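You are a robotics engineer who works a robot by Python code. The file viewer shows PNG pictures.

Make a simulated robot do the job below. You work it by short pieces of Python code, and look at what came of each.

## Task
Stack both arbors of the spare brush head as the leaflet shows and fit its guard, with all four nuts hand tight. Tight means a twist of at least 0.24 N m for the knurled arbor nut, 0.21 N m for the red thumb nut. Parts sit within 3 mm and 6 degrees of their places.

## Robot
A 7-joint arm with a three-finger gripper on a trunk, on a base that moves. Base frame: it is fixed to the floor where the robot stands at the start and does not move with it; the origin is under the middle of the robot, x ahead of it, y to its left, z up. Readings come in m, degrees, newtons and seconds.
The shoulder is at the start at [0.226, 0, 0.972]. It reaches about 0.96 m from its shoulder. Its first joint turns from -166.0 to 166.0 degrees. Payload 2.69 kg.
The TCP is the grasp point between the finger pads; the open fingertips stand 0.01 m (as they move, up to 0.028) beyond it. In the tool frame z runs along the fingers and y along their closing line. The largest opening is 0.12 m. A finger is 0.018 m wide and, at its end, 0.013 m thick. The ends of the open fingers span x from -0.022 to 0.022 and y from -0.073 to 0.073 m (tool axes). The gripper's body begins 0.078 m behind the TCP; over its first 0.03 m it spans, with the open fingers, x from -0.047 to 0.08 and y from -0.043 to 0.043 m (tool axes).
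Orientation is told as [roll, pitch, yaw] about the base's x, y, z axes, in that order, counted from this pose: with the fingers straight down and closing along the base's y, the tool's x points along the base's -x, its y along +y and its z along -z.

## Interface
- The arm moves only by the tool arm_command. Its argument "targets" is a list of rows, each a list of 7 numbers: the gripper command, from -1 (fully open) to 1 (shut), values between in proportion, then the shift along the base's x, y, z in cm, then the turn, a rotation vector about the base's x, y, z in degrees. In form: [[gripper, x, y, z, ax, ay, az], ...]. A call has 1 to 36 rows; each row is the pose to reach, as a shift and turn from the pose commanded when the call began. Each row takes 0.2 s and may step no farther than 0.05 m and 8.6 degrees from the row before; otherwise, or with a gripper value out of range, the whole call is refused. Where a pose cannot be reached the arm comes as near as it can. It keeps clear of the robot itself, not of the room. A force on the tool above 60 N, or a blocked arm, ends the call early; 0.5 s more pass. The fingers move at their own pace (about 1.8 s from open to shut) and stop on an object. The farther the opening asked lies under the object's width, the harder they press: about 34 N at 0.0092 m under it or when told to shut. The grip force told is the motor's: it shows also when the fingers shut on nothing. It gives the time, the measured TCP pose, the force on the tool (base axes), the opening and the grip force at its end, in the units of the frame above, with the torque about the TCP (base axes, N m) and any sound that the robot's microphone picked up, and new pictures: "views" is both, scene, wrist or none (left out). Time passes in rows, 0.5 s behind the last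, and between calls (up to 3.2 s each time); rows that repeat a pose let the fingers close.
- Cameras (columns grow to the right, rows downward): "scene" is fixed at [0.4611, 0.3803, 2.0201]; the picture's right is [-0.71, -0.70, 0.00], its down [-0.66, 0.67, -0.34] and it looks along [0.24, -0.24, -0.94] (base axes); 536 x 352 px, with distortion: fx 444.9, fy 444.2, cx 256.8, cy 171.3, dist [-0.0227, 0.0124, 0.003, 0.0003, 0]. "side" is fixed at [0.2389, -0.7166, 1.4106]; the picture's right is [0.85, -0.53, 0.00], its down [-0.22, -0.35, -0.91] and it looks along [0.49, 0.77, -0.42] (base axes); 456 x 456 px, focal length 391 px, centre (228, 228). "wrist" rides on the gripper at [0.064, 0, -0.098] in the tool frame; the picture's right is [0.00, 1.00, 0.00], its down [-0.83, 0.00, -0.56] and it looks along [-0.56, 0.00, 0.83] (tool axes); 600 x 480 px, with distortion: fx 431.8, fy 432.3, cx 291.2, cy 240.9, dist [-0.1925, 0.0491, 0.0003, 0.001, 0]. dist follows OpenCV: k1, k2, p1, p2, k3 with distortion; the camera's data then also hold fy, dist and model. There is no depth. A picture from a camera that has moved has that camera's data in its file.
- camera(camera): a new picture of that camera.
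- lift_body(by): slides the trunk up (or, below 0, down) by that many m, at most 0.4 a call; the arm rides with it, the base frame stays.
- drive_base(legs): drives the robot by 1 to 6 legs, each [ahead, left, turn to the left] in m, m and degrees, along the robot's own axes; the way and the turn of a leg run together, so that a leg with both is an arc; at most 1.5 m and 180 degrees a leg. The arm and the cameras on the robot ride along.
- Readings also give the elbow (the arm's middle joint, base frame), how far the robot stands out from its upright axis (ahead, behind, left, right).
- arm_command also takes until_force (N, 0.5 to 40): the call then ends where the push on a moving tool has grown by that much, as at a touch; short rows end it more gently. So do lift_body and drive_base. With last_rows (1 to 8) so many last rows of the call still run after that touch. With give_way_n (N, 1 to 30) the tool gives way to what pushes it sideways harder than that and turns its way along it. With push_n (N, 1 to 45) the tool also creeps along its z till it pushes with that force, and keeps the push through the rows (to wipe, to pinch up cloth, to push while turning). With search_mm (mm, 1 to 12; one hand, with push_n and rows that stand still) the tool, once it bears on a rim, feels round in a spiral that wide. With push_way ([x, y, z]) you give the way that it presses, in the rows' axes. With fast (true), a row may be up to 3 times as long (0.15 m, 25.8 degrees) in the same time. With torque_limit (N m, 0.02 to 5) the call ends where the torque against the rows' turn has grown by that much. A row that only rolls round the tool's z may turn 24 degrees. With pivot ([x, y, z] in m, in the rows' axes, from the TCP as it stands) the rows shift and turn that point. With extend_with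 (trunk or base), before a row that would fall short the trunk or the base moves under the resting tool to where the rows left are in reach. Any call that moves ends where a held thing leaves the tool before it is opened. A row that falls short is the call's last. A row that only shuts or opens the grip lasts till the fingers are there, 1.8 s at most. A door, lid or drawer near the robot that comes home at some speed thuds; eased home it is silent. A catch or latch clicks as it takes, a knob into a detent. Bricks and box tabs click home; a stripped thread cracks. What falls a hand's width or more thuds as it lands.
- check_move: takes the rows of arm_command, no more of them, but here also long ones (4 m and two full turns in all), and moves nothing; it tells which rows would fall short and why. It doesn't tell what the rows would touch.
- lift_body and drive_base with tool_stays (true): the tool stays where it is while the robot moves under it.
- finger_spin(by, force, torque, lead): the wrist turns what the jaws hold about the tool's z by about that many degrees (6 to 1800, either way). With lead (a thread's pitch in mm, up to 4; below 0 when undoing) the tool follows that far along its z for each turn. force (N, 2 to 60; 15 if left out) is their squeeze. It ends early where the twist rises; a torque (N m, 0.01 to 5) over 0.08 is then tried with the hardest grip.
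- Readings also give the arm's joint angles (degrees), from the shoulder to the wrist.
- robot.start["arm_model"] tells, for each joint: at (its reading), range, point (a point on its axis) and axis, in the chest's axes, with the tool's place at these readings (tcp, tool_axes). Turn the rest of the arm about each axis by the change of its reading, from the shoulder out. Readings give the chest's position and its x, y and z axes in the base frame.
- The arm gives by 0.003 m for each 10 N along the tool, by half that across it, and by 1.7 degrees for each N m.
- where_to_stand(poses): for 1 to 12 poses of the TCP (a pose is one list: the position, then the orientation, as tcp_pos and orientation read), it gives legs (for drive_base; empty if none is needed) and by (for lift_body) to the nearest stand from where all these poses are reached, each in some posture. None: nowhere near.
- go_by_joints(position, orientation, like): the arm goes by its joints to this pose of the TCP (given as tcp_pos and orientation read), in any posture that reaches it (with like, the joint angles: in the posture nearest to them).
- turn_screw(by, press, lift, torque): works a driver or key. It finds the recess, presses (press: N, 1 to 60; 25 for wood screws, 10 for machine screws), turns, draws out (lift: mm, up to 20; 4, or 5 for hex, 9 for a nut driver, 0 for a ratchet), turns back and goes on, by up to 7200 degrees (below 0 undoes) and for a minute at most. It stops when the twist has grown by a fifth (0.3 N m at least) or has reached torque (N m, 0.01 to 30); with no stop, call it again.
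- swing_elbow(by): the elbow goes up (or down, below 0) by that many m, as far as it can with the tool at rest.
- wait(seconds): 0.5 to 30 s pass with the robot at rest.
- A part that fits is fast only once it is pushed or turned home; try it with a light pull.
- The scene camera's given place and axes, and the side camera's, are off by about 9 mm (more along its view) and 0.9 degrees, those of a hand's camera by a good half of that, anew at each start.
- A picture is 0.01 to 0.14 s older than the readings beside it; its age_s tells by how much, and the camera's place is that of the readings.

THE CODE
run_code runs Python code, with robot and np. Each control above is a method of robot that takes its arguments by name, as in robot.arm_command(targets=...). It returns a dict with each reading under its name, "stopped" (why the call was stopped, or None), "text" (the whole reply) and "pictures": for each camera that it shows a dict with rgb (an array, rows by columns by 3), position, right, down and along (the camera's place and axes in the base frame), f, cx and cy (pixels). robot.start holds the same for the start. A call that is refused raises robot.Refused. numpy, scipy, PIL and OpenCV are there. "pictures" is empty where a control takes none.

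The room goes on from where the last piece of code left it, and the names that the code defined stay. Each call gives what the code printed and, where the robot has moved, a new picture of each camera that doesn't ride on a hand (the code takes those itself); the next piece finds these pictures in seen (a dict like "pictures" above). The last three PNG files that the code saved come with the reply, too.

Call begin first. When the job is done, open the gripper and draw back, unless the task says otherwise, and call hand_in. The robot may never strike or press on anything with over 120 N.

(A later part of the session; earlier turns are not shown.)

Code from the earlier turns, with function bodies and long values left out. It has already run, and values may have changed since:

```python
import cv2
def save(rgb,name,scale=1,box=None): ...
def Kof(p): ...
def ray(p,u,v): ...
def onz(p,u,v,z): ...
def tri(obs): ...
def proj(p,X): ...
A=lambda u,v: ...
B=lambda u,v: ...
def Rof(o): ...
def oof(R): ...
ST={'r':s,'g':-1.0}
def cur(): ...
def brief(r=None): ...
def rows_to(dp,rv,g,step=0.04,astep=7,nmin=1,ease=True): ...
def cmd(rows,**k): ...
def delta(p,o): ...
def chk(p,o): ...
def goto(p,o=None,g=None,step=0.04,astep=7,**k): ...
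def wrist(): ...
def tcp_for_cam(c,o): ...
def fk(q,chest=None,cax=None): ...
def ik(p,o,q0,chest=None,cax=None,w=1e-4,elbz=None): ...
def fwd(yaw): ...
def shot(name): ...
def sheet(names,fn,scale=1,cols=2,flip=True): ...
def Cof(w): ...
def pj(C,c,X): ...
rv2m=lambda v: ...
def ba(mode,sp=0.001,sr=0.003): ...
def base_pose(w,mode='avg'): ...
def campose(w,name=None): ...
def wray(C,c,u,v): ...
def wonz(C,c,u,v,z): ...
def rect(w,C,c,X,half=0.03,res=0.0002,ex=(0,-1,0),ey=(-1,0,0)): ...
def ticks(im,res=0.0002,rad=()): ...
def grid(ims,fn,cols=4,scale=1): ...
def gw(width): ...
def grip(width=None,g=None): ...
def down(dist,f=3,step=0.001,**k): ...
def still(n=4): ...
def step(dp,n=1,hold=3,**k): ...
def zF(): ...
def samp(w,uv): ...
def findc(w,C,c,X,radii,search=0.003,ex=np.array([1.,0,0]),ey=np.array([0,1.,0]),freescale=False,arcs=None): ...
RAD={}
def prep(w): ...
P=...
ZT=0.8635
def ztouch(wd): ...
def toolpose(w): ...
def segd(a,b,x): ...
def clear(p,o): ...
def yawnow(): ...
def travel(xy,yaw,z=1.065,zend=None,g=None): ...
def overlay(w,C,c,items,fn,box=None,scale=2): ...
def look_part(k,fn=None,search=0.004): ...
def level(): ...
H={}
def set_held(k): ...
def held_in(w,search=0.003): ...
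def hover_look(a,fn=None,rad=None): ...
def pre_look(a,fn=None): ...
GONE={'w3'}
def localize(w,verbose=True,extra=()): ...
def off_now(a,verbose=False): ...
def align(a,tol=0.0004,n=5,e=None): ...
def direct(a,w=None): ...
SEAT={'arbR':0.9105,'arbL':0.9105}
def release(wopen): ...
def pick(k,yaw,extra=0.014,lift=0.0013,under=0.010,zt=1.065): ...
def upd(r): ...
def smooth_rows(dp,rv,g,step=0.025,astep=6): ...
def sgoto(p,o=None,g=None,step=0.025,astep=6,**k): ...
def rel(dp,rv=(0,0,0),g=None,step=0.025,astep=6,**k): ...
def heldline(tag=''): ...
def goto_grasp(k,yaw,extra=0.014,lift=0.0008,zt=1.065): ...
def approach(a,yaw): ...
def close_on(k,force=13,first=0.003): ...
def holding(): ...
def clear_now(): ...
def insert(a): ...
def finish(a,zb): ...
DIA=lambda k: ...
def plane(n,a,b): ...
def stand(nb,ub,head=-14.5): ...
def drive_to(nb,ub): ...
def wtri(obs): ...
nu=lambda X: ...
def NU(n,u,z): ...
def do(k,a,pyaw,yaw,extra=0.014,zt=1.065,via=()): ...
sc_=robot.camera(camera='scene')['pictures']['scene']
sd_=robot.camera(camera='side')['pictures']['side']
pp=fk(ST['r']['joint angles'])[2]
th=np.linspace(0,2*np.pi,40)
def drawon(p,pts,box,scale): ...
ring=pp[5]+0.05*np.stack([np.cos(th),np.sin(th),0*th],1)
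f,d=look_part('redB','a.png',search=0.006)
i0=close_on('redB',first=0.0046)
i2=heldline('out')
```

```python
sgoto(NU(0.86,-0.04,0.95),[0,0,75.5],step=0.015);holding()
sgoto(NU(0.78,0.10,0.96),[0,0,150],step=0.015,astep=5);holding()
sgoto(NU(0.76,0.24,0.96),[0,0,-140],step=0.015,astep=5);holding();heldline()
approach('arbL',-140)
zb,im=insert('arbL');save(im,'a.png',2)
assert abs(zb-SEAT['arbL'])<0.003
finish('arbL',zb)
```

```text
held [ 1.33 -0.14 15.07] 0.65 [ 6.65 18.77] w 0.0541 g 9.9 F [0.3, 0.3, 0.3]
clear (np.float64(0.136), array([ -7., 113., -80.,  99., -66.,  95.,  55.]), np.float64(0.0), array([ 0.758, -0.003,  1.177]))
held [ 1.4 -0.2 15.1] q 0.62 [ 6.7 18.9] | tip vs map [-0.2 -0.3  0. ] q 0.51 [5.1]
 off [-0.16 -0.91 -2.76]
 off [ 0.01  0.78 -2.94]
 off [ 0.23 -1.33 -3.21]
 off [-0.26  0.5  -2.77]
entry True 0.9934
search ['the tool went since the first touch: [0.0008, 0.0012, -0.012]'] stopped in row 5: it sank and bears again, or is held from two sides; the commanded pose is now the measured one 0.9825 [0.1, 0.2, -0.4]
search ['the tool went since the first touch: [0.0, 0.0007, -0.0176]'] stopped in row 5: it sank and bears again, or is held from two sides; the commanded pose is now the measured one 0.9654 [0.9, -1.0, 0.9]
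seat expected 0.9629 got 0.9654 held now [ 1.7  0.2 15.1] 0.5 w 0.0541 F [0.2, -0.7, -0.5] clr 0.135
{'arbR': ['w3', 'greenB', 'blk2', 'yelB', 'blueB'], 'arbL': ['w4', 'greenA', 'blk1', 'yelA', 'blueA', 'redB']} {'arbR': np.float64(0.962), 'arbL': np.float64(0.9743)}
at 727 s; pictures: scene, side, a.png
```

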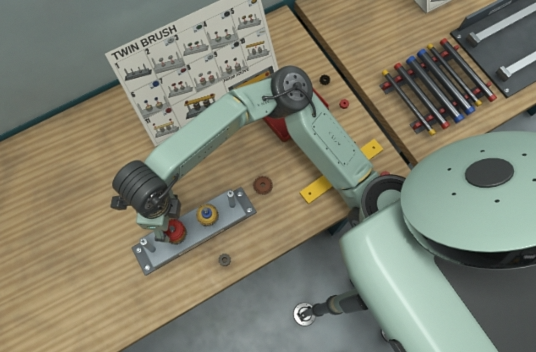

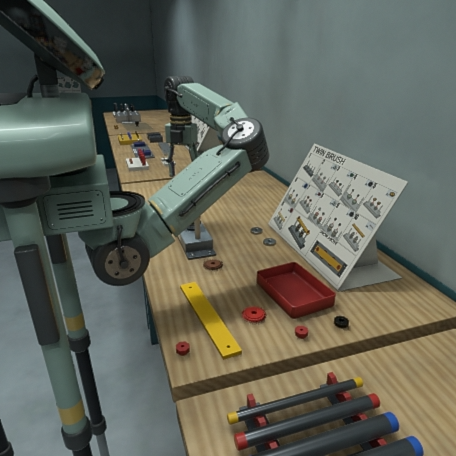

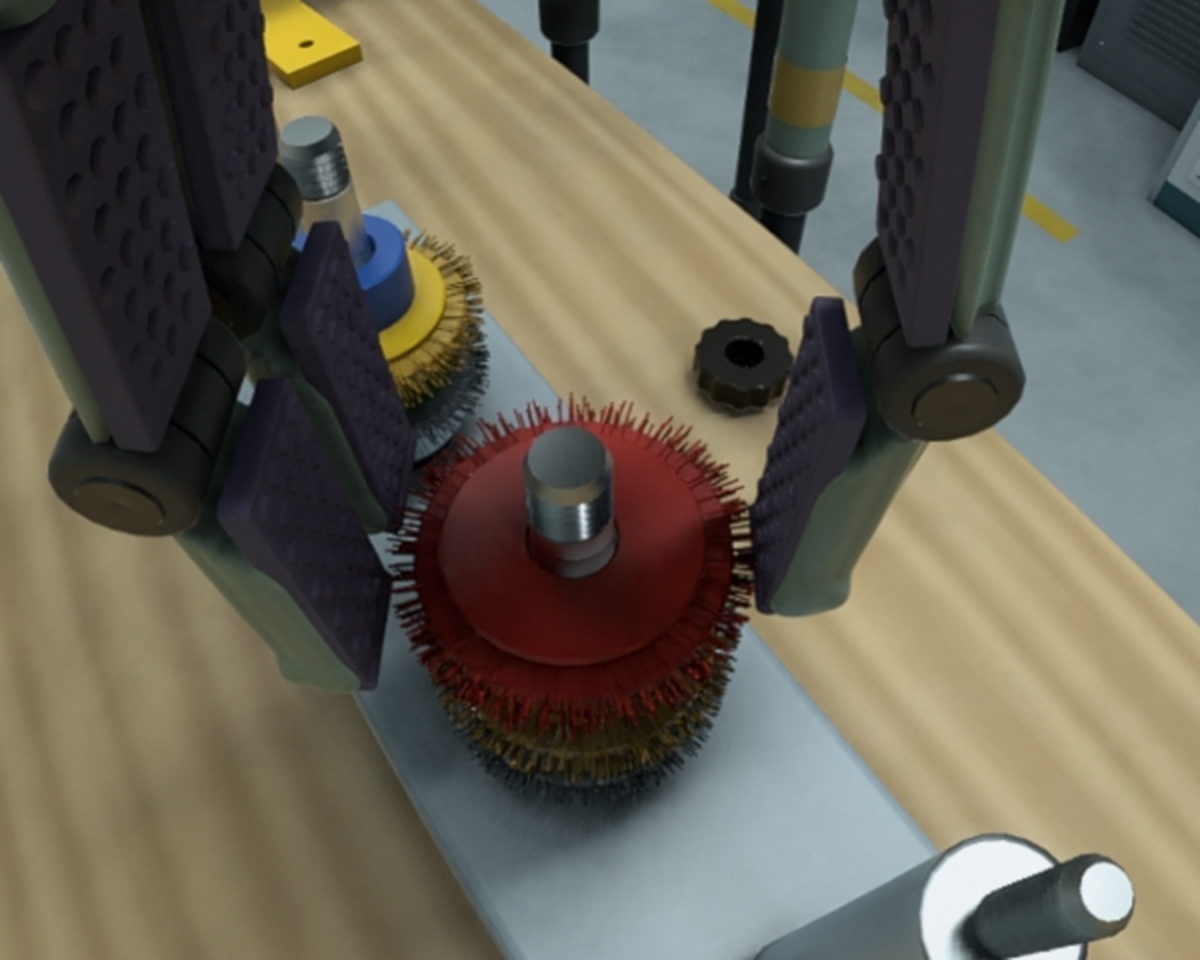

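```python
SEAT['arbL']=0.9729;SEAT['arbR']=0.9624
sgoto(NU(0.75,0.20,1.075),[0,0,-70])
drive_to(0.06,0.20)
def close_min(k,wmin,lift,N=12,under=0.0046):
    hist=[];half=180/N;Dv=wmin/np.cos(np.radians(half));rot=0
    for i in range(5):
        grip(wmin-under);still(1);wd=ST['r']['width'];print('  try',i,'rot',round(rot,1),'w',wd,'g',ST['r']['grip_force']);hist.append((rot,wd))
        if wd<=wmin+0.00035 or i==4: break
        # best fitting flat direction from the widths so far
        cand=np.arange(-half,half,0.25)
        mdl=lambda r_,c_:Dv*np.cos(np.radians(half-np.abs((r_-c_+half)%(2*half)-half)))
        err=[sum((mdl(r_,c_)-w_)**2 for r_,w_ in hist) for c_ in cand];tgt=cand[int(np.argmin(err))]
        if min(abs(tgt-r_) for r_,_ in hist)<1.5: tgt=rot+3
        grip(Dv+0.010);step([0,0,0.002],hold=0);rel([0,0,0],[0,0,tgt-rot]);rot=tgt
        f,d=look_part(k)
        if np.hypot(*d[:2])>0.001: step([d[0],d[1],0],hold=1)
        r=down(0.008,3,0.0008);assert r['stopped'];step([0,0,lift],hold=1)
    w=shot('last');GONE.add(k);localize(w,False);set_held(k);fh,loc=held_in(w);H['xy']=loc[:2]
    H['w']=ST['r']['width'];H['th']=P[k][2]-ZT;print('zbot',round(H['zbot'],4))
    return heldline('closed')
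def do(k,a,pyaw,yaw,wmin,extra=0.014,zt=1.065,via=()):
    print('=====',k,a,'pick clear',clear([*P[k][:2],0.889],[0,0,pyaw]))
    lift=0.0013 if DIA(k)>0.05 else 0.0008
    goto_grasp(k,pyaw,extra=extra,lift=lift,zt=zt)
    i0=close_min(k,wmin,lift);holding();print('clr',clear_now())
    rel([0,0,0.006]);i1=heldline('lifted');holding()
    assert ST['r']['force'][2]<2.5
    for p_,y_ in via: sgoto(p_,[0,0,y_],step=0.02,astep=5);holding()
    approach(a,yaw)
    zb,im=insert(a)
    assert abs(zb-SEAT[a])<0.003,'not seated'
    finish(a,zb)
    return im
im=do('redA','arbR',-25,-62,0.0539);save(im,'a.png',2)
```

```text
leg [-0.123  0.087  0.   ]
t 733.6 tcp [0.6751, 0.1199, 1.0763] ori [0.0, 0.1, -70.3] F [-0.1, 0.7, 0.0] T [0.06, 0.01, 0.0] w 0.0634 g 0.0 elb [0.4997, -0.1667, 1.1764] stop None
[0.1051, 0.1761, -14.3] [-0.609, 0.004]
===== redA arbR pick clear (np.float64(0.311), array([  80.,   90.,  -76.,  116.,  -83.,  103., -132.]), np.float64(0.0), array([ 0.332, -0.245,  1.041]))
redA seen [ 0.6684 -0.1404  0.8727] q 0.64 r [ 6.5 19.3] rel tool mm [ -1.1  -1.8 -42.5]
redA seen [ 0.668  -0.1402  0.8727] q 0.62 r [ 6.5 19.3] rel tool mm [ -0.6  -0.6 -33. ]
touch True (0.8864, np.float64(0.8857), [-1.0, 0.6, 0.7])
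redA seen [ 0.668  -0.1407  0.8727] q 0.62 r [ 6.5 19.4] rel tool mm [  0.5   1.7 -14. ]
  try 0 rot 0 w 0.0554 g 18.1
redA seen [ 0.6674 -0.1424  0.8727] q 0.55 r [ 6.3 19.5] rel tool mm [ -0.2   0.7 -15.3]
  try 1 rot -8.0 w 0.0545 g 15.6
redA seen [ 0.6679 -0.1421  0.8727] q 0.62 r [ 6.5 19.6] rel tool mm [ -0.2   0.3 -16.2]
  try 2 rot -10.2 w 0.0546 g 16.5
redA seen [ 0.668  -0.1429  0.8727] q 0.59 r [ 6.4 19.6] rel tool mm [  0.1   0.  -16.8]
  try 3 rot -6.5 w 0.0542 g 15.8
zbot 0.0248
closed held [-0.11  0.15 15.56] 0.58 [ 6.5  19.63] w 0.0542 g 16.0 F [0.6, -0.1, 1.2]
clr 0.311
lifted held [-0.57  0.   15.56] 0.62 [ 6.97 19.55] w 0.0542 g 16.1 F [-0.1, -0.5, -0.5]
clear (np.float64(0.155), array([ 27., 123., -83., 109., -57.,  85., -50.]), np.float64(0.0), array([ 0.572, -0.055,  1.233]))
held [-0.3  0.  15.6] q 0.65 [ 6.4 19.7] | tip vs map [ 1.3 -0.3  0. ] q 0.64 [5.]
 off [ 0.67 -0.63 -3.16]
 off [-0.79  0.1  -2.22]
 off [-0.8   0.1  -2.22]
 off [ 0.36 -1.07 -2.98]
entry True 0.9797
search ['the tool went since the first touch: [0.0, 0.0014, -0.0177]'] stopped in row 5: it sank and bears again, or is held from two sides; the commanded pose is now the measured one 0.9623 [0.9, -0.1, 1.2]
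seat expected 0.9624 got 0.9623 held now [-0.3 -0.3 15.6] 0.47 w 0.0542 F [-0.3, 1.0, 0.0] clr 0.142
{'arbR': ['w3', 'greenB', 'blk2', 'yelB', 'blueB', 'redA'], 'arbL': ['w4', 'greenA', 'blk1', 'yelA', 'blueA', 'redB']} {'arbR': np.float64(0.9726), 'arbL': 0.9729}
at 799 s; pictures: scene, side, a.png
```

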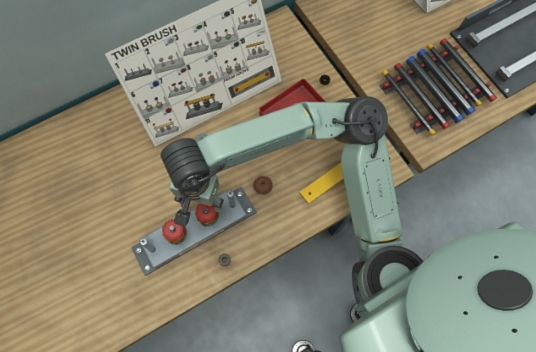

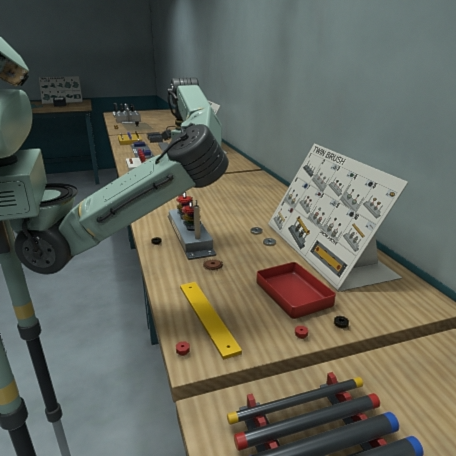

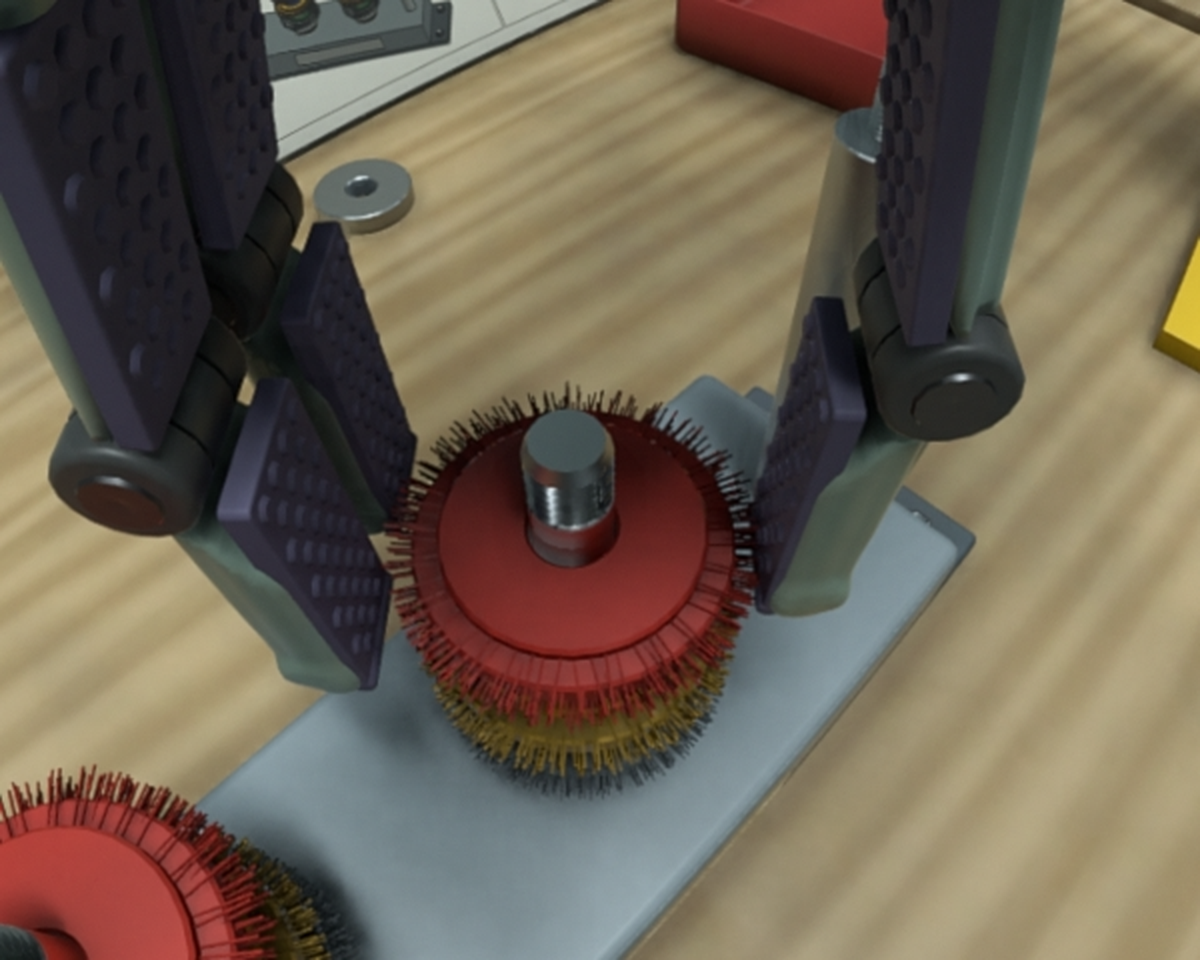

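```python
im=do('w2','arbR',-20,-62,0.0385);save(im,'a.png',2)
```

```text
===== w2 arbR pick clear (np.float64(0.153), array([  25.,  100.,  -89.,   79.,  -80.,   93., -121.]), np.float64(0.0), array([ 0.621, -0.079,  1.099]))
w2 seen [0.9219 0.1222 0.8714] q 0.74 r [ 7.  19.6] rel tool mm [  0.2   0.3 -41.9]
w2 seen [0.9208 0.1219 0.8714] q 0.69 r [ 7.  19.5] rel tool mm [ -0.3  -0.8 -33. ]
touch True (0.8889, np.float64(0.8874), [-0.3, 0.3, 0.5])
w2 seen [0.9214 0.1218 0.8714] q 0.87 r [ 7.  19.5] rel tool mm [  0.5   0.  -16.9]
  try 0 rot 0 w 0.0391 g 16.5
w2 seen [0.9209 0.1219 0.8714] q 0.85 r [ 7.  19.6] rel tool mm [  0.7  -0.3 -19.7]
  try 1 rot -3.8 w 0.0397 g 17.9
w2 seen [0.9215 0.1225 0.8714] q 0.78 r [ 7.  19.5] rel tool mm [  0.9   0.7 -18.6]
  try 2 rot 4.5 w 0.0389 g 14.9
w2 seen [0.9213 0.1231 0.8714] q 0.81 r [ 7.  19.6] rel tool mm [  0.8   0.7 -19.6]
  try 3 rot 7.5 w 0.0394 g 16.9
w2 seen [0.9206 0.1224 0.8714] q 0.83 r [ 7.  19.6] rel tool mm [ -0.8   0.1 -20.1]
  try 4 rot 3.0 w 0.0389 g 15.5
zbot 0.0251
closed held [ 1.15  0.06 17.1 ] 0.76 [ 6.97 19.5 ] w 0.0389 g 15.2 F [0.4, -0.9, 0.3]
clr 0.151
lifted held [ 1.12  0.06 17.1 ] 0.8 [ 6.98 19.52] w 0.0389 g 15.3 F [-0.9, -0.4, -0.6]
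clear (np.float64(0.16), array([ 27., 120., -80., 108., -58.,  89., -48.]), np.float64(0.0), array([ 0.58 , -0.059,  1.219]))
held [ 1.   0.1 17.1] q 0.68 [ 6.9 19.5] | tip vs map [-0.3 -0.1  0. ] q 0.76 [5.]
 off [-0.39 -0.52 -1.83]
entry True 0.98
search ['the tool went since the first touch: [-0.0014, 0.0005, -0.0079]'] stopped in row 5: it sank and bears again, or is held from two sides; the commanded pose is now the measured one 0.9717 [-0.1, -0.3, 0.0]
seat expected 0.9726 got 0.9717 held now [ 1.1  0.1 17.1] 0.74 w 0.0389 F [0.2, 0.0, 0.9] clr 0.147
{'arbR': ['w3', 'greenB', 'blk2', 'yelB', 'blueB', 'redA', 'w2'], 'arbL': ['w4', 'greenA', 'blk1', 'yelA', 'blueA', 'redB']} {'arbR': np.float64(0.9811), 'arbL': 0.9729}
at 865 s; pictures: scene, side, a.png
```

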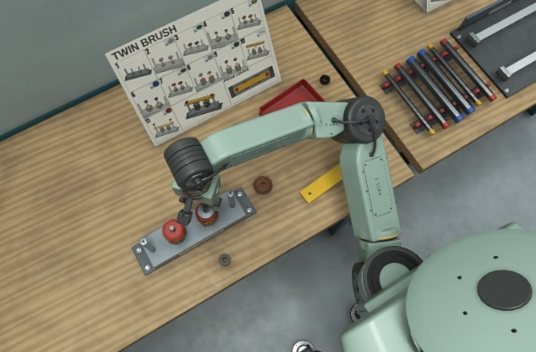

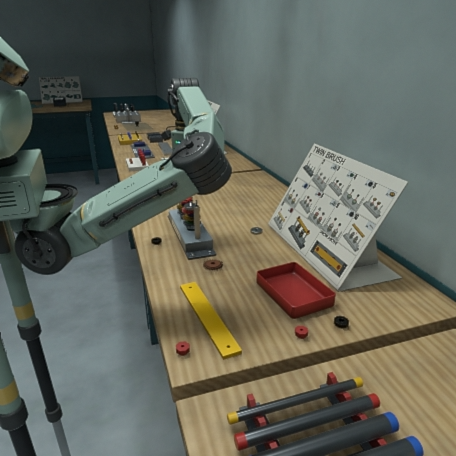

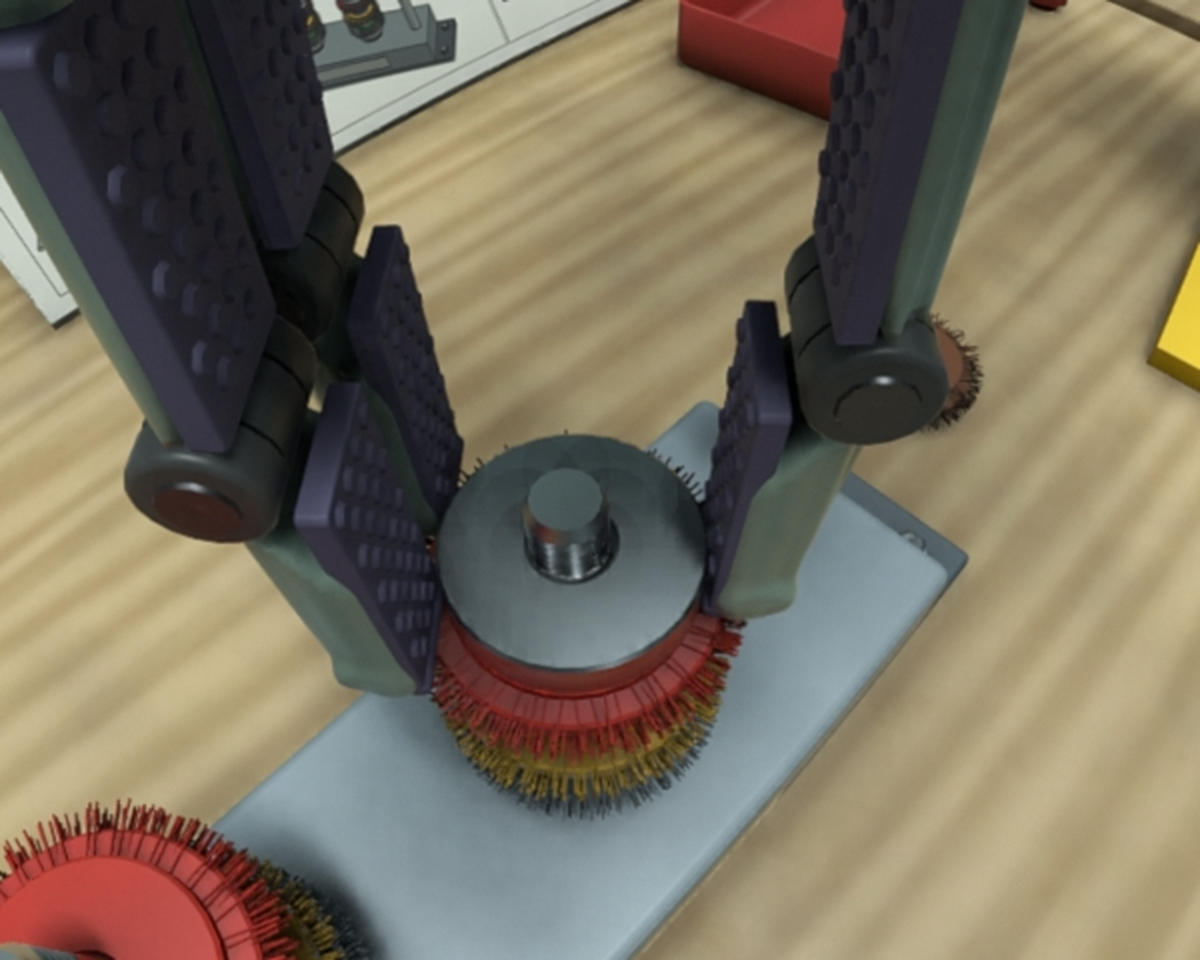

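```python
im=do('w1','arbL',-20,-62,0.0387);save(im,'a.png',2)
sgoto(NU(0.53,0.459,1.065),[0,0,-104],g=gw(0.06));sgoto(NU(0.53,0.459,0.96),[0,0,-104]);sgoto(NU(0.525,0.55,0.915),[0,0,-104]);w=shot('nutAside');brief()
save(w['rgb'][::-1,::-1],'b.png',2)
```

```text
===== w1 arbL pick clear (np.float64(0.108), array([  14.,   99.,  -88.,   72.,  -82.,   95., -115.]), np.float64(0.0), array([ 0.656, -0.017,  1.091]))
w1 seen [0.9357 0.209  0.8714] q 0.82 r [ 6.9 19.5] rel tool mm [ -0.1   0.3 -39.6]
w1 seen [0.9354 0.2101 0.8714] q 0.76 r [ 6.9 19.4] rel tool mm [ -0.6   0.4 -31.3]
touch True (0.8882, np.float64(0.8877), [-1.2, -0.1, 0.8])
w1 seen [0.9359 0.2098 0.8714] q 0.81 r [ 6.9 19.4] rel tool mm [ -0.8  -0.3 -16.2]
  try 0 rot 0 w 0.0388 g 13.5
zbot 0.0254
closed held [ 0.32  0.41 17.5 ] 0.69 [ 6.93 19.59] w 0.0388 g 13.9 F [0.1, -1.1, 2.0]
clr 0.104
lifted held [ 0.27  0.4  17.5 ] 0.78 [ 6.92 19.6 ] w 0.0388 g 13.5 F [0.6, 0.0, -1.2]
clear (np.float64(0.138), array([  9., 113., -80.,  97., -65.,  96., -42.]), np.float64(0.0), array([0.64 , 0.017, 1.181]))
held [ 0.4  0.5 17.5] q 0.67 [ 6.5 19.5] | tip vs map [ 0.4 -0.2  0. ] q 0.71 [5.1]
 off [ 1.94 -0.11 -2.62]
 off [-0.58 -0.74 -2.51]
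 off [-0.01 -0.26 -3.  ]
entry True 0.9792
search ['the tool went since the first touch: [-0.0007, 0.0006, -0.0079]'] stopped in row 5: it sank and bears again, or is held from two sides; the commanded pose is now the measured one 0.9715 [0.0, -0.1, -0.6]
seat expected 0.9729 got 0.9715 held now [ 0.4  0.4 17.5] 0.6 w 0.0388 F [0.3, -0.3, -0.4] clr 0.131
{'arbR': ['w3', 'greenB', 'blk2', 'yelB', 'blueB', 'redA', 'w2'], 'arbL': ['w4', 'greenA', 'blk1', 'yelA', 'blueA', 'redB', 'w1']} {'arbR': np.float64(0.9811), 'arbL': np.float64(0.9811)}
t 911.4 tcp [0.648, 0.4009, 0.9137] ori [0.1, -0.1, -104.0] F [-0.5, 0.3, -1.0] T [0.03, -0.01, -0.03] w 0.0602 g 0.2 elb [0.6607, 0.0378, 1.1435] stop None
at 911 s; pictures: scene, side, a.png, b.png
```

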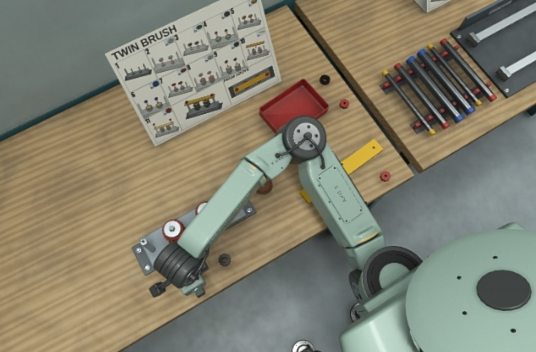

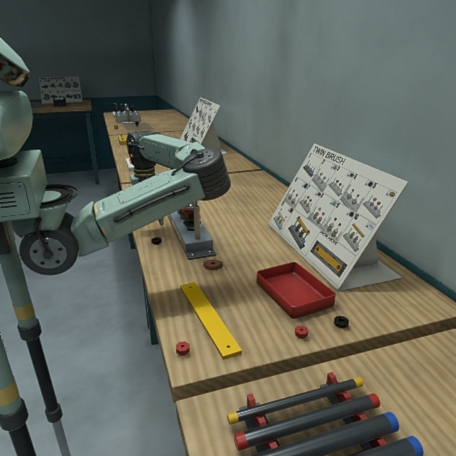

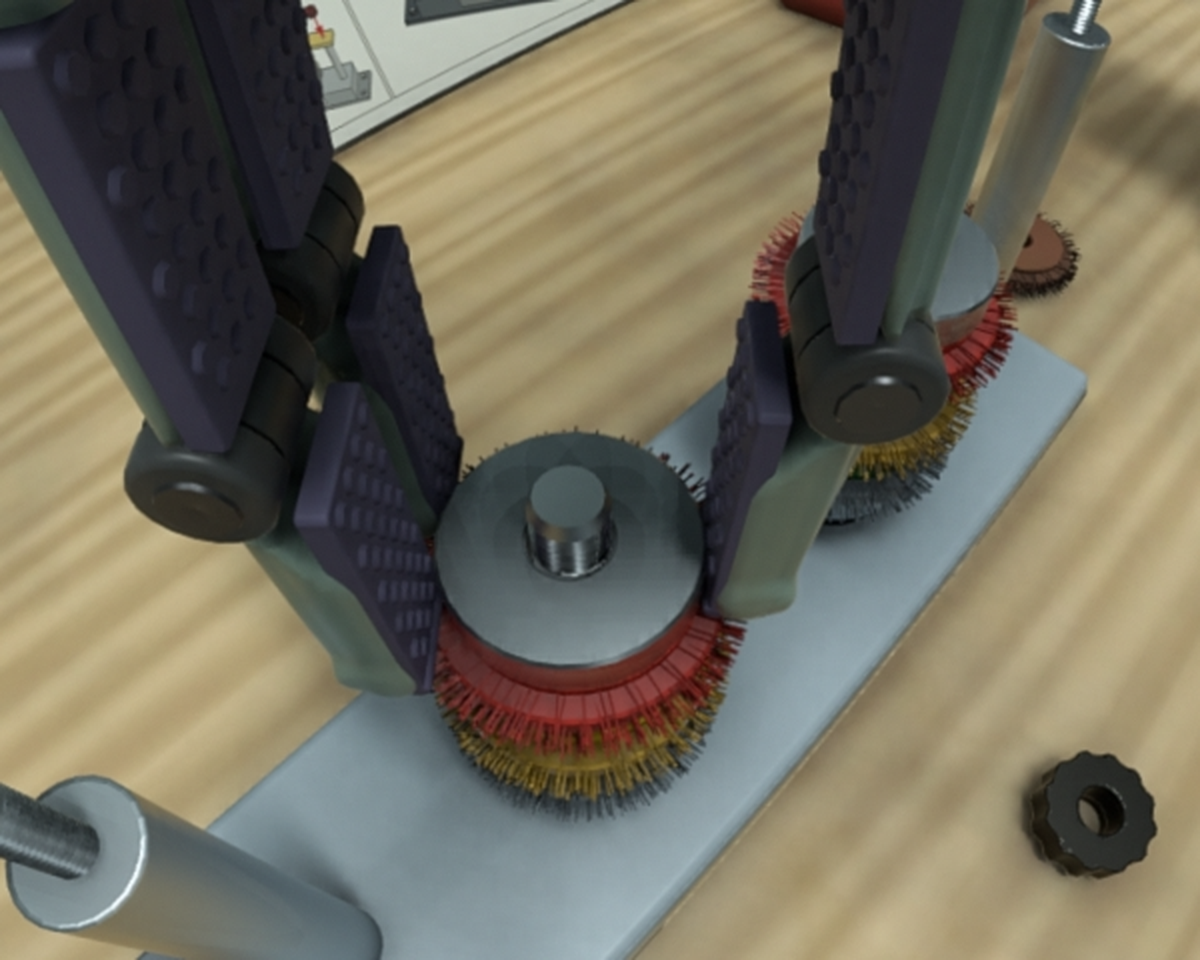

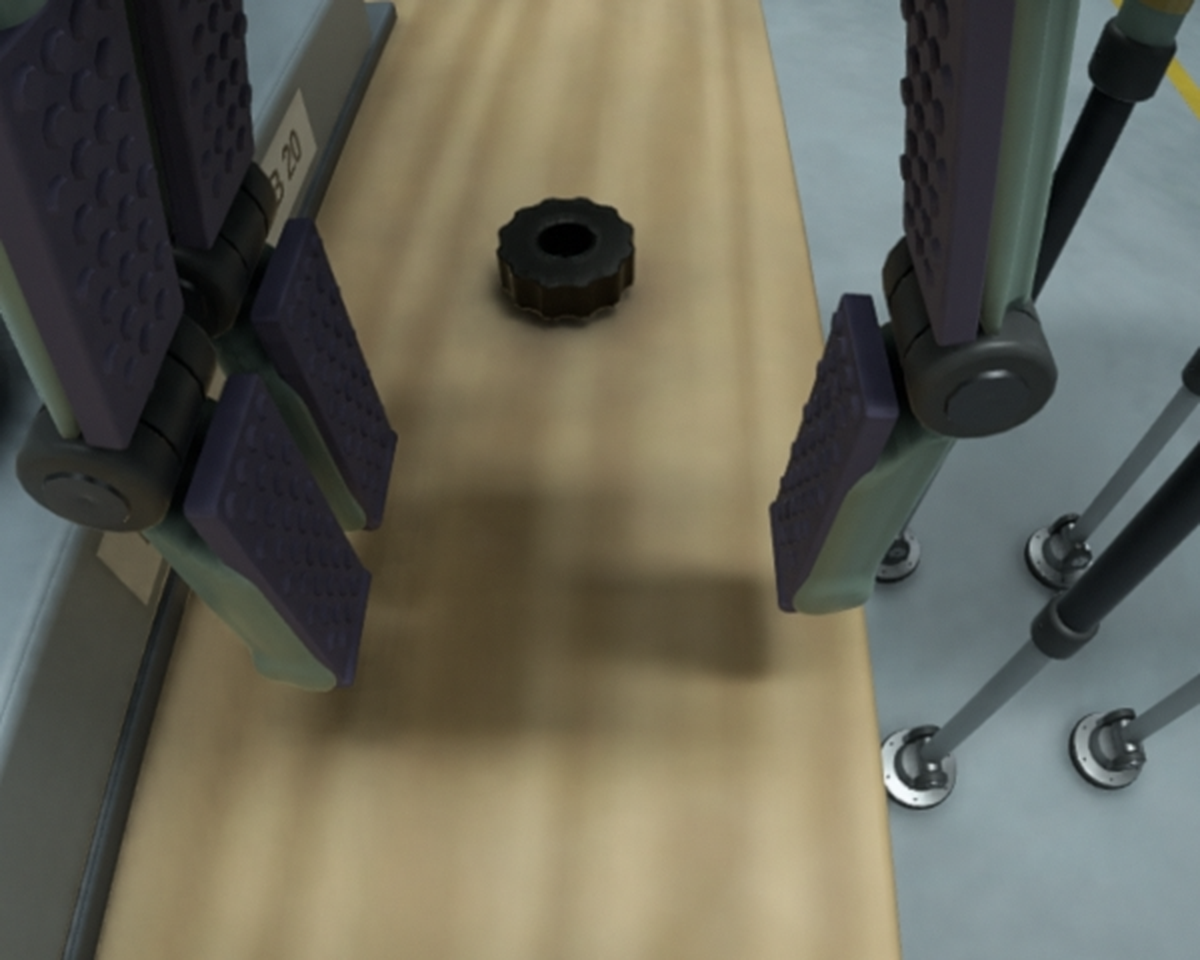

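```python
P['nutA'][:2]+=np.array([0,0])
RAD['nutA']=RAD['nutB']=[0.0067,0.0152]
sgoto(NU(0.53,0.50,0.93),[0,0,-104],g=gw(0.046))
print(clear([*P['nutA'][:2],0.889],[0,0,-104]))
sgoto([*P['nutA'][:2],0.915],[0,0,-104])
w=shot('last');C,c=campose(w);R,t=toolpose(w)
for rad in([0.0064],[0.0069],[0.0152],[0.0067,0.0152]):
    f=findc(w,C,c,P['nutA'],rad,0.003);print(rad,f[0].round(4),round(f[1],2),(f[2]*1000).round(2))
im=rect(w,C,c,f[0],0.022,0.00006,ex=-R[:,1],ey=R[:,0]);im=(255*(im/255.)**0.55).astype(np.uint8)
save(ticks(im,0.00006,f[2]),'a.png')
```

```text
(np.float64(0.085), array([ 20., 105., -81., 129., -73.,  88.,  19.]), np.float64(0.0), array([ 0.632, -0.05 ,  1.128]))
[0.0064] [0.6315 0.3119 0.8767] 0.86 [6.81]
[0.0069] [0.6315 0.3119 0.8767] 0.88 [6.81]
[0.0152] [0.6315 0.3117 0.8767] 0.35 [15.27]
[0.0067, 0.0152] [0.6315 0.3119 0.8767] 0.6 [ 6.8  15.24]
at 914 s; pictures: scene, side, a.png
```

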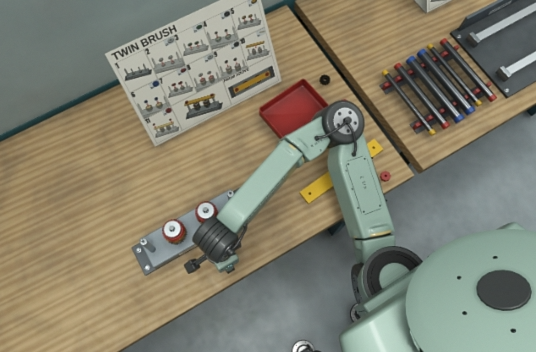

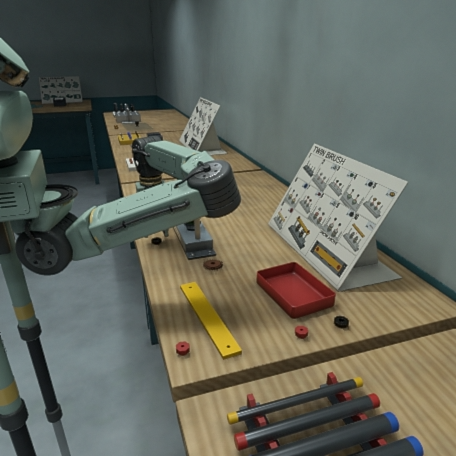

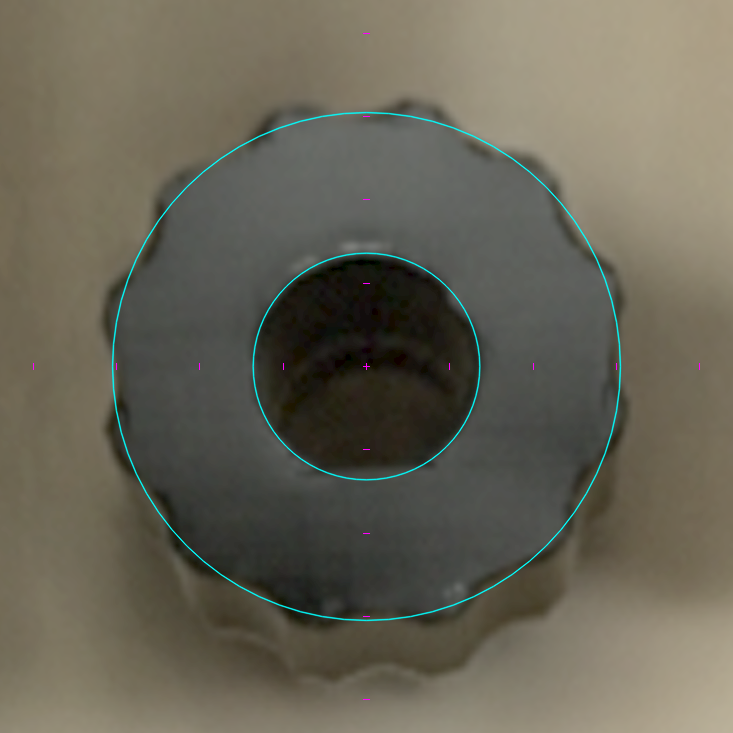

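```python
RAD['nutA']=RAD['nutB']=[0.0068]
goto_grasp('nutA',-104,lift=0.0035,zt=0.912)
i0=close_on('nutA',force=16,first=0.0062);holding()
rel([0,0,0.006]);i1=heldline('lifted');holding()
approach('arbL',-40);i2=pre_look('arbL');save(i2,'a.png');print(ST['r']['joint angles'])
r=down(0.012,4,0.0006);zb=r['tcp_pos'][2]-H['zbot'];print(r['stopped'],zb);brief()
w=shot('last');save((255*(w['rgb'][::-1,::-1][170:400,170:410]/255.)**0.6),'b.png',4)
```

```text
nutA seen [0.6314 0.3115 0.8767] q 0.82 r [6.8] rel tool mm [  0.3   1.  -35. ]
nutA seen [0.6315 0.3112 0.8767] q 0.83 r [6.8] rel tool mm [  0.1  -0.3 -26.4]
touch True (0.8896, np.float64(0.888), [0.8, 0.3, 0.5])
nutA seen [0.6314 0.3116 0.8767] q 0.78 r [6.8] rel tool mm [  0.3   0.7 -15. ]
first close 0.0312 18.3
zbot 0.0282
closed held [ 0.73 -0.06 14.99] 0.82 [6.73] w 0.0312 g 17.9 F [0.1, 0.8, -0.3]
lifted held [ 0.77 -0.04 14.99] 0.83 [6.78] w 0.0312 g 18.4 F [-0.2, 1.1, -0.6]
clear (np.float64(0.116), array([  7., 106., -73.,  96., -72., 105., -61.]), np.float64(0.0), array([0.658, 0.023, 1.138]))
held [ 0.5  0.1 15. ] q 0.93 [6.4] | tip vs map [-0.3 -0.   0. ] q 0.75 [5.]
 off [-1.3  -0.52 -3.49]
 off [ 1.6  -0.05 -2.65]
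 off [-0.82  0.27 -2.84]
 off [ 0.15 -1.51 -2.99]
by readings: tip - part bottom [-0.6  0.4 -2.9]
[7.1, 108.0, -72.6, 94.3, -70.0, 105.1, -62.0]
stopped in row 12: the force on the tool changed by as much as was asked; the commanded pose now lies on the row's line, as far along as the tool got 0.9879779727854393
t 943.7 tcp [0.7557, 0.3553, 1.0162] ori [0.1, 0.2, -40.0] F [-2.1, 2.1, 0.4] T [0.1, 0.05, 0.03] w 0.0312 g 18.5 elb [0.6571, 0.0256, 1.1509] stop stopped in row 12: the force on the tool changed by as much as was asked; the commanded pose now lies on the row's line, as far along as the tool got
at 944 s; pictures: scene, side, a.png, b.png
```

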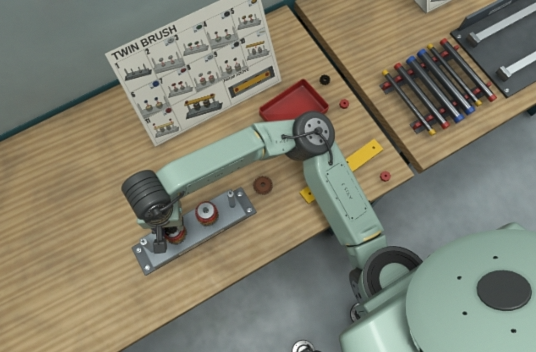

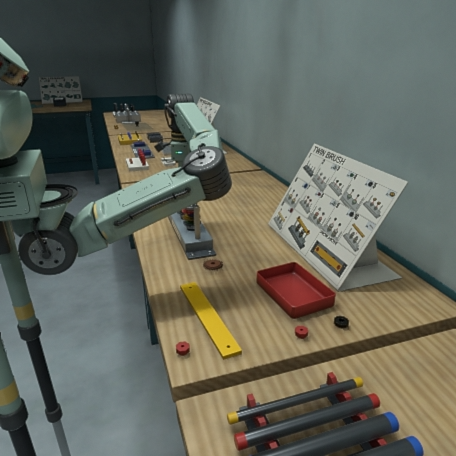

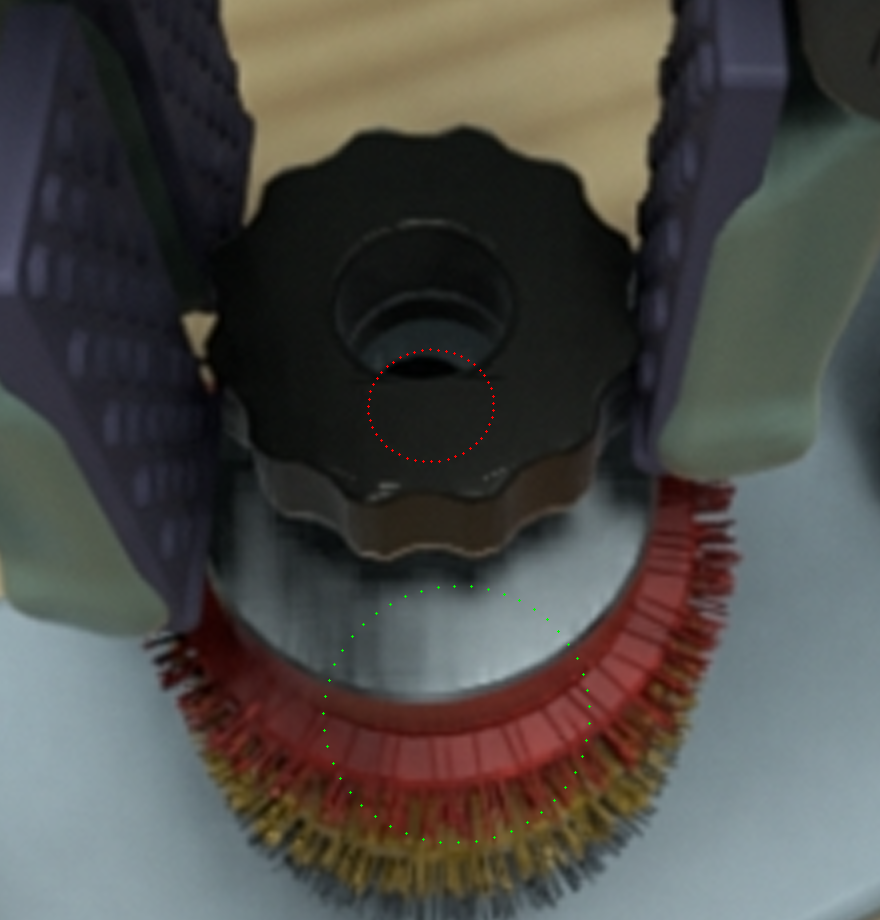

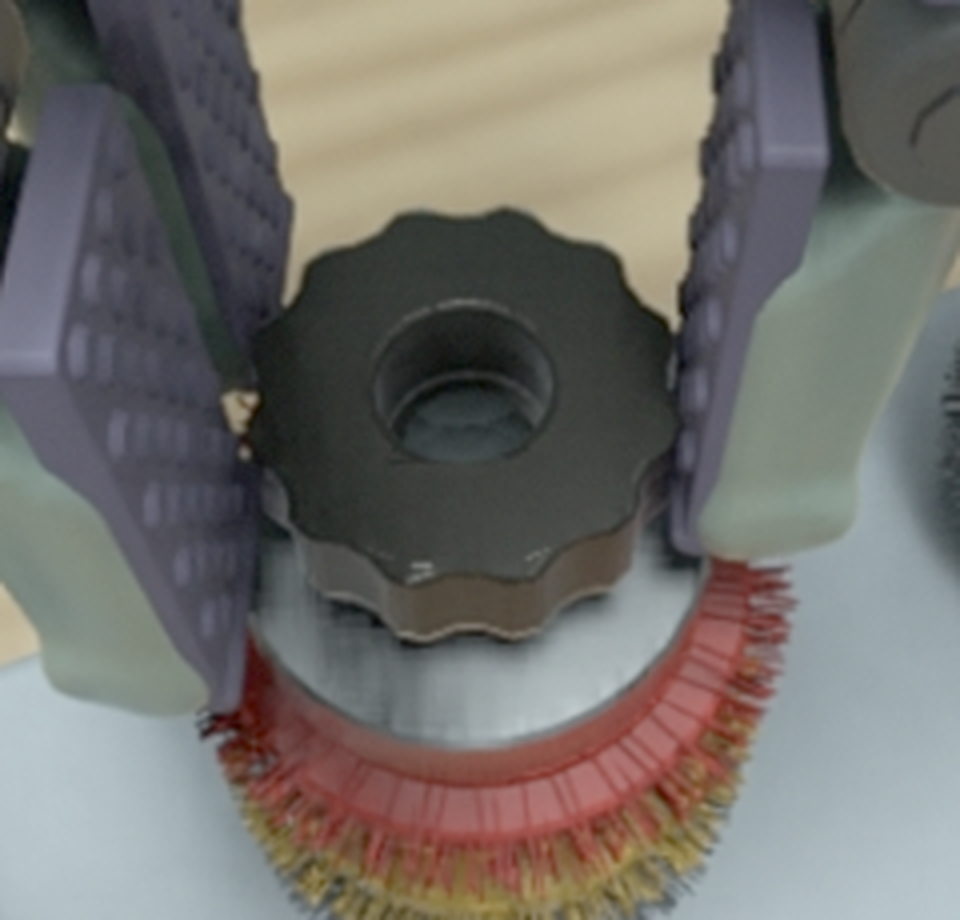

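```python
def meanF(t=1.0):
    r=upd(robot.wait(seconds=t));return np.array(r.get('mean force',r['force']))
def zbn(): 
    r=ST['r'];return round(0.5*(r['tcp_pos'][2]+fk(r['joint angles'])[0][2])-H['zbot'],4)
F=meanF();print(F,ST['r']['wrist_torque'],zbn())
if np.hypot(*F[:2])>1.5:
    step([F[0]/6700,F[1]/6700,0],hold=1);F=meanF();print(F,ST['r']['wrist_torque'],zbn())
def turn(deg,rate=10,**k):
    n=int(np.ceil(abs(deg)/rate));g=ST['g']
    return cmd([[g,0,0,0,0,0,-deg*(i+1)/n] for i in range(n)],**k)
r=turn(60,6,push_n=4,torque_limit=0.2);print(r['text']);print(zbn())
```

```text
[-1.98  1.9   0.3 ] [0.11, 0.05, -0.01] 0.9875
[-0.45  0.23  0.24] [0.1, 0.02, 0.0] 0.9877
time_s: 949.2
tcp_pos: [0.7552, 0.3552, 1.0159]
orientation: [-0.1, 0.0, -100.2]
force: [1.0, 0.7, 5.6]
wrist_torque: [0.01, 0.03, 0.04]
width: 0.0312
grip_force: 18.3
joint angles: [9.1, 114.1, -78.7, 95.0, -64.7, 98.1, -4.2]
elbow: [0.6392, 0.0198, 1.185]
joints allow a turn about the tool's z of: [180.0, -170.0]
trunk travel left (down, up): [-0.609, 0.004]
robot x, y, heading: [0.1047, 0.1766, -14.3]
stands out: [0.645, 0.306, 0.425, 0.306]
chest position: [0.2276, 0.1429, 1.0307]
chest axes: [[0.9682, -0.2502, 0.0003], [0.2502, 0.9682, 0.0001], [-0.0003, -0.0001, 1.0]]
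0.9872
at 949 s; pictures: scene, side
```

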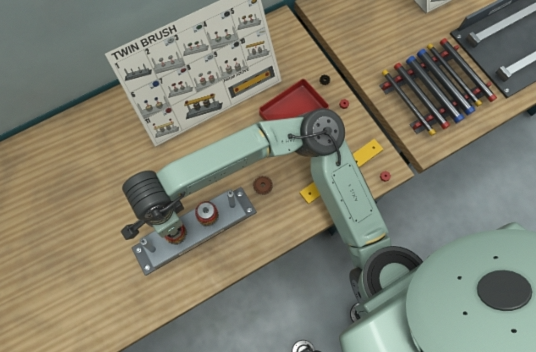

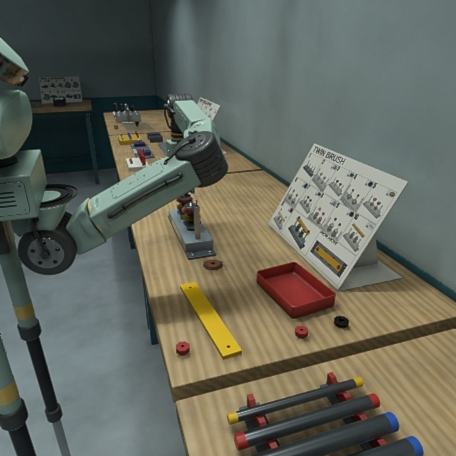

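```python
r=turn(160,8,push_n=4,torque_limit=0.2);brief();print(zbn(),r['joint angles'])
step([0,0,0.0015],hold=2);print(meanF(),zbn())
r=cmd([[ST['g'],0,0,0.05*(i+1),0,0,0] for i in range(5)],until_force=4);print(r['stopped'],r['force'],zbn());print(meanF())
w=shot('last');save((255*(w['rgb'][::-1,::-1][170:400,170:410]/255.)**0.6),'b.png',4)
```

```text
t 953.6 tcp [0.7554, 0.3574, 1.0156] ori [0.0, 0.1, 99.8] F [-0.3, 2.1, 3.1] T [0.06, 0.03, 0.06] w 0.0312 g 18.0 elb [0.6066, 0.0263, 1.2401] stop None
0.9867 [10.3, 124.9, -88.2, 94.9, -55.1, 88.7, 150.6]
[-1.75  2.43  0.56] 0.9866
stopped in row 5: the force on the tool changed by as much as was asked; the commanded pose now lies on the row's line, as far along as the tool got [-2.3, 3.4, -0.3] 0.9864
[-2.33  2.59 -0.03]
at 958 s; pictures: scene, side, b.png
```

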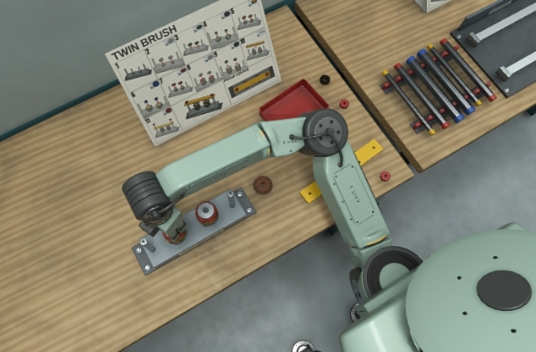

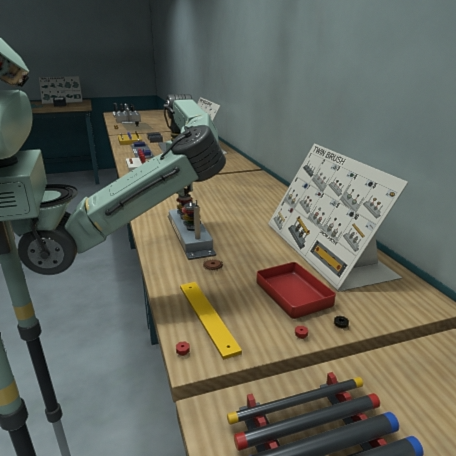

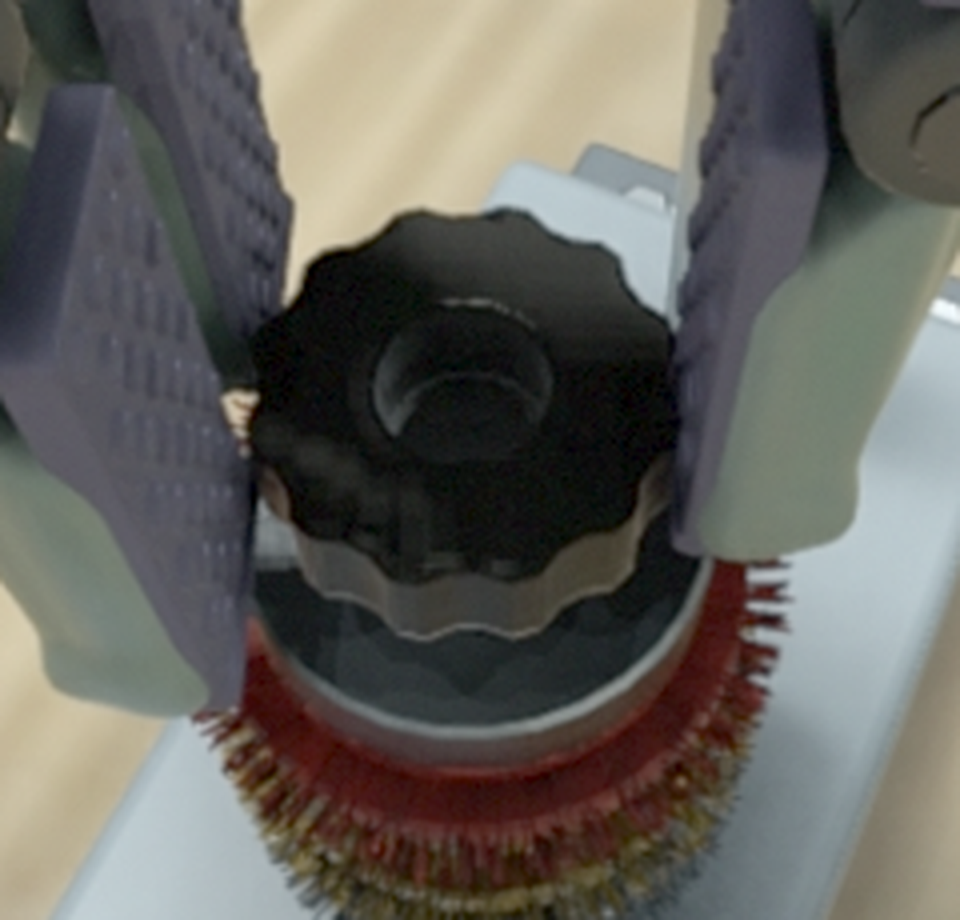

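```python
step([-0.0003,0.0004,0],hold=1);print(meanF(),zbn())
r=upd(robot.finger_spin(by=720,force=15,torque=0.08,lead=1.75));print(r['text']);print(zbn())
ST['g']=gw(r['width'])
w=shot('last');save((255*(w['rgb'][::-1,::-1][170:400,170:410]/255.)**0.6),'b.png',4)
```

```text
[-2.29  2.85  0.49] 0.987
time_s: 1006.0
tcp_pos: [0.7575, 0.3549, 1.0114]
orientation: [0.4, -0.3, 99.5]
force: [-0.7, 0.2, 0.1]
mean force: [0.16, -0.03, 0.23]
wrist_torque: [0.02, 0.03, 0.0]
width: 0.0475
grip_force: 0.0
joint angles: [10.4, 123.8, -87.7, 95.1, -55.8, 89.0, 151.2]
elbow: [0.611, 0.0262, 1.2356]
trunk travel left (down, up): [-0.609, 0.004]
robot x, y, heading: [0.1047, 0.1766, -14.3]
stands out: [0.634, 0.306, 0.387, 0.306]
chest position: [0.2274, 0.1437, 1.0316]
chest axes: [[0.9682, -0.2502, 0.0], [0.2502, 0.9682, 0.0], [0.0, 0.0, 1.0]]
fingers rolled: 720.0
strokes: 5
0.9832
at 1007 s; pictures: scene, side, b.png
```

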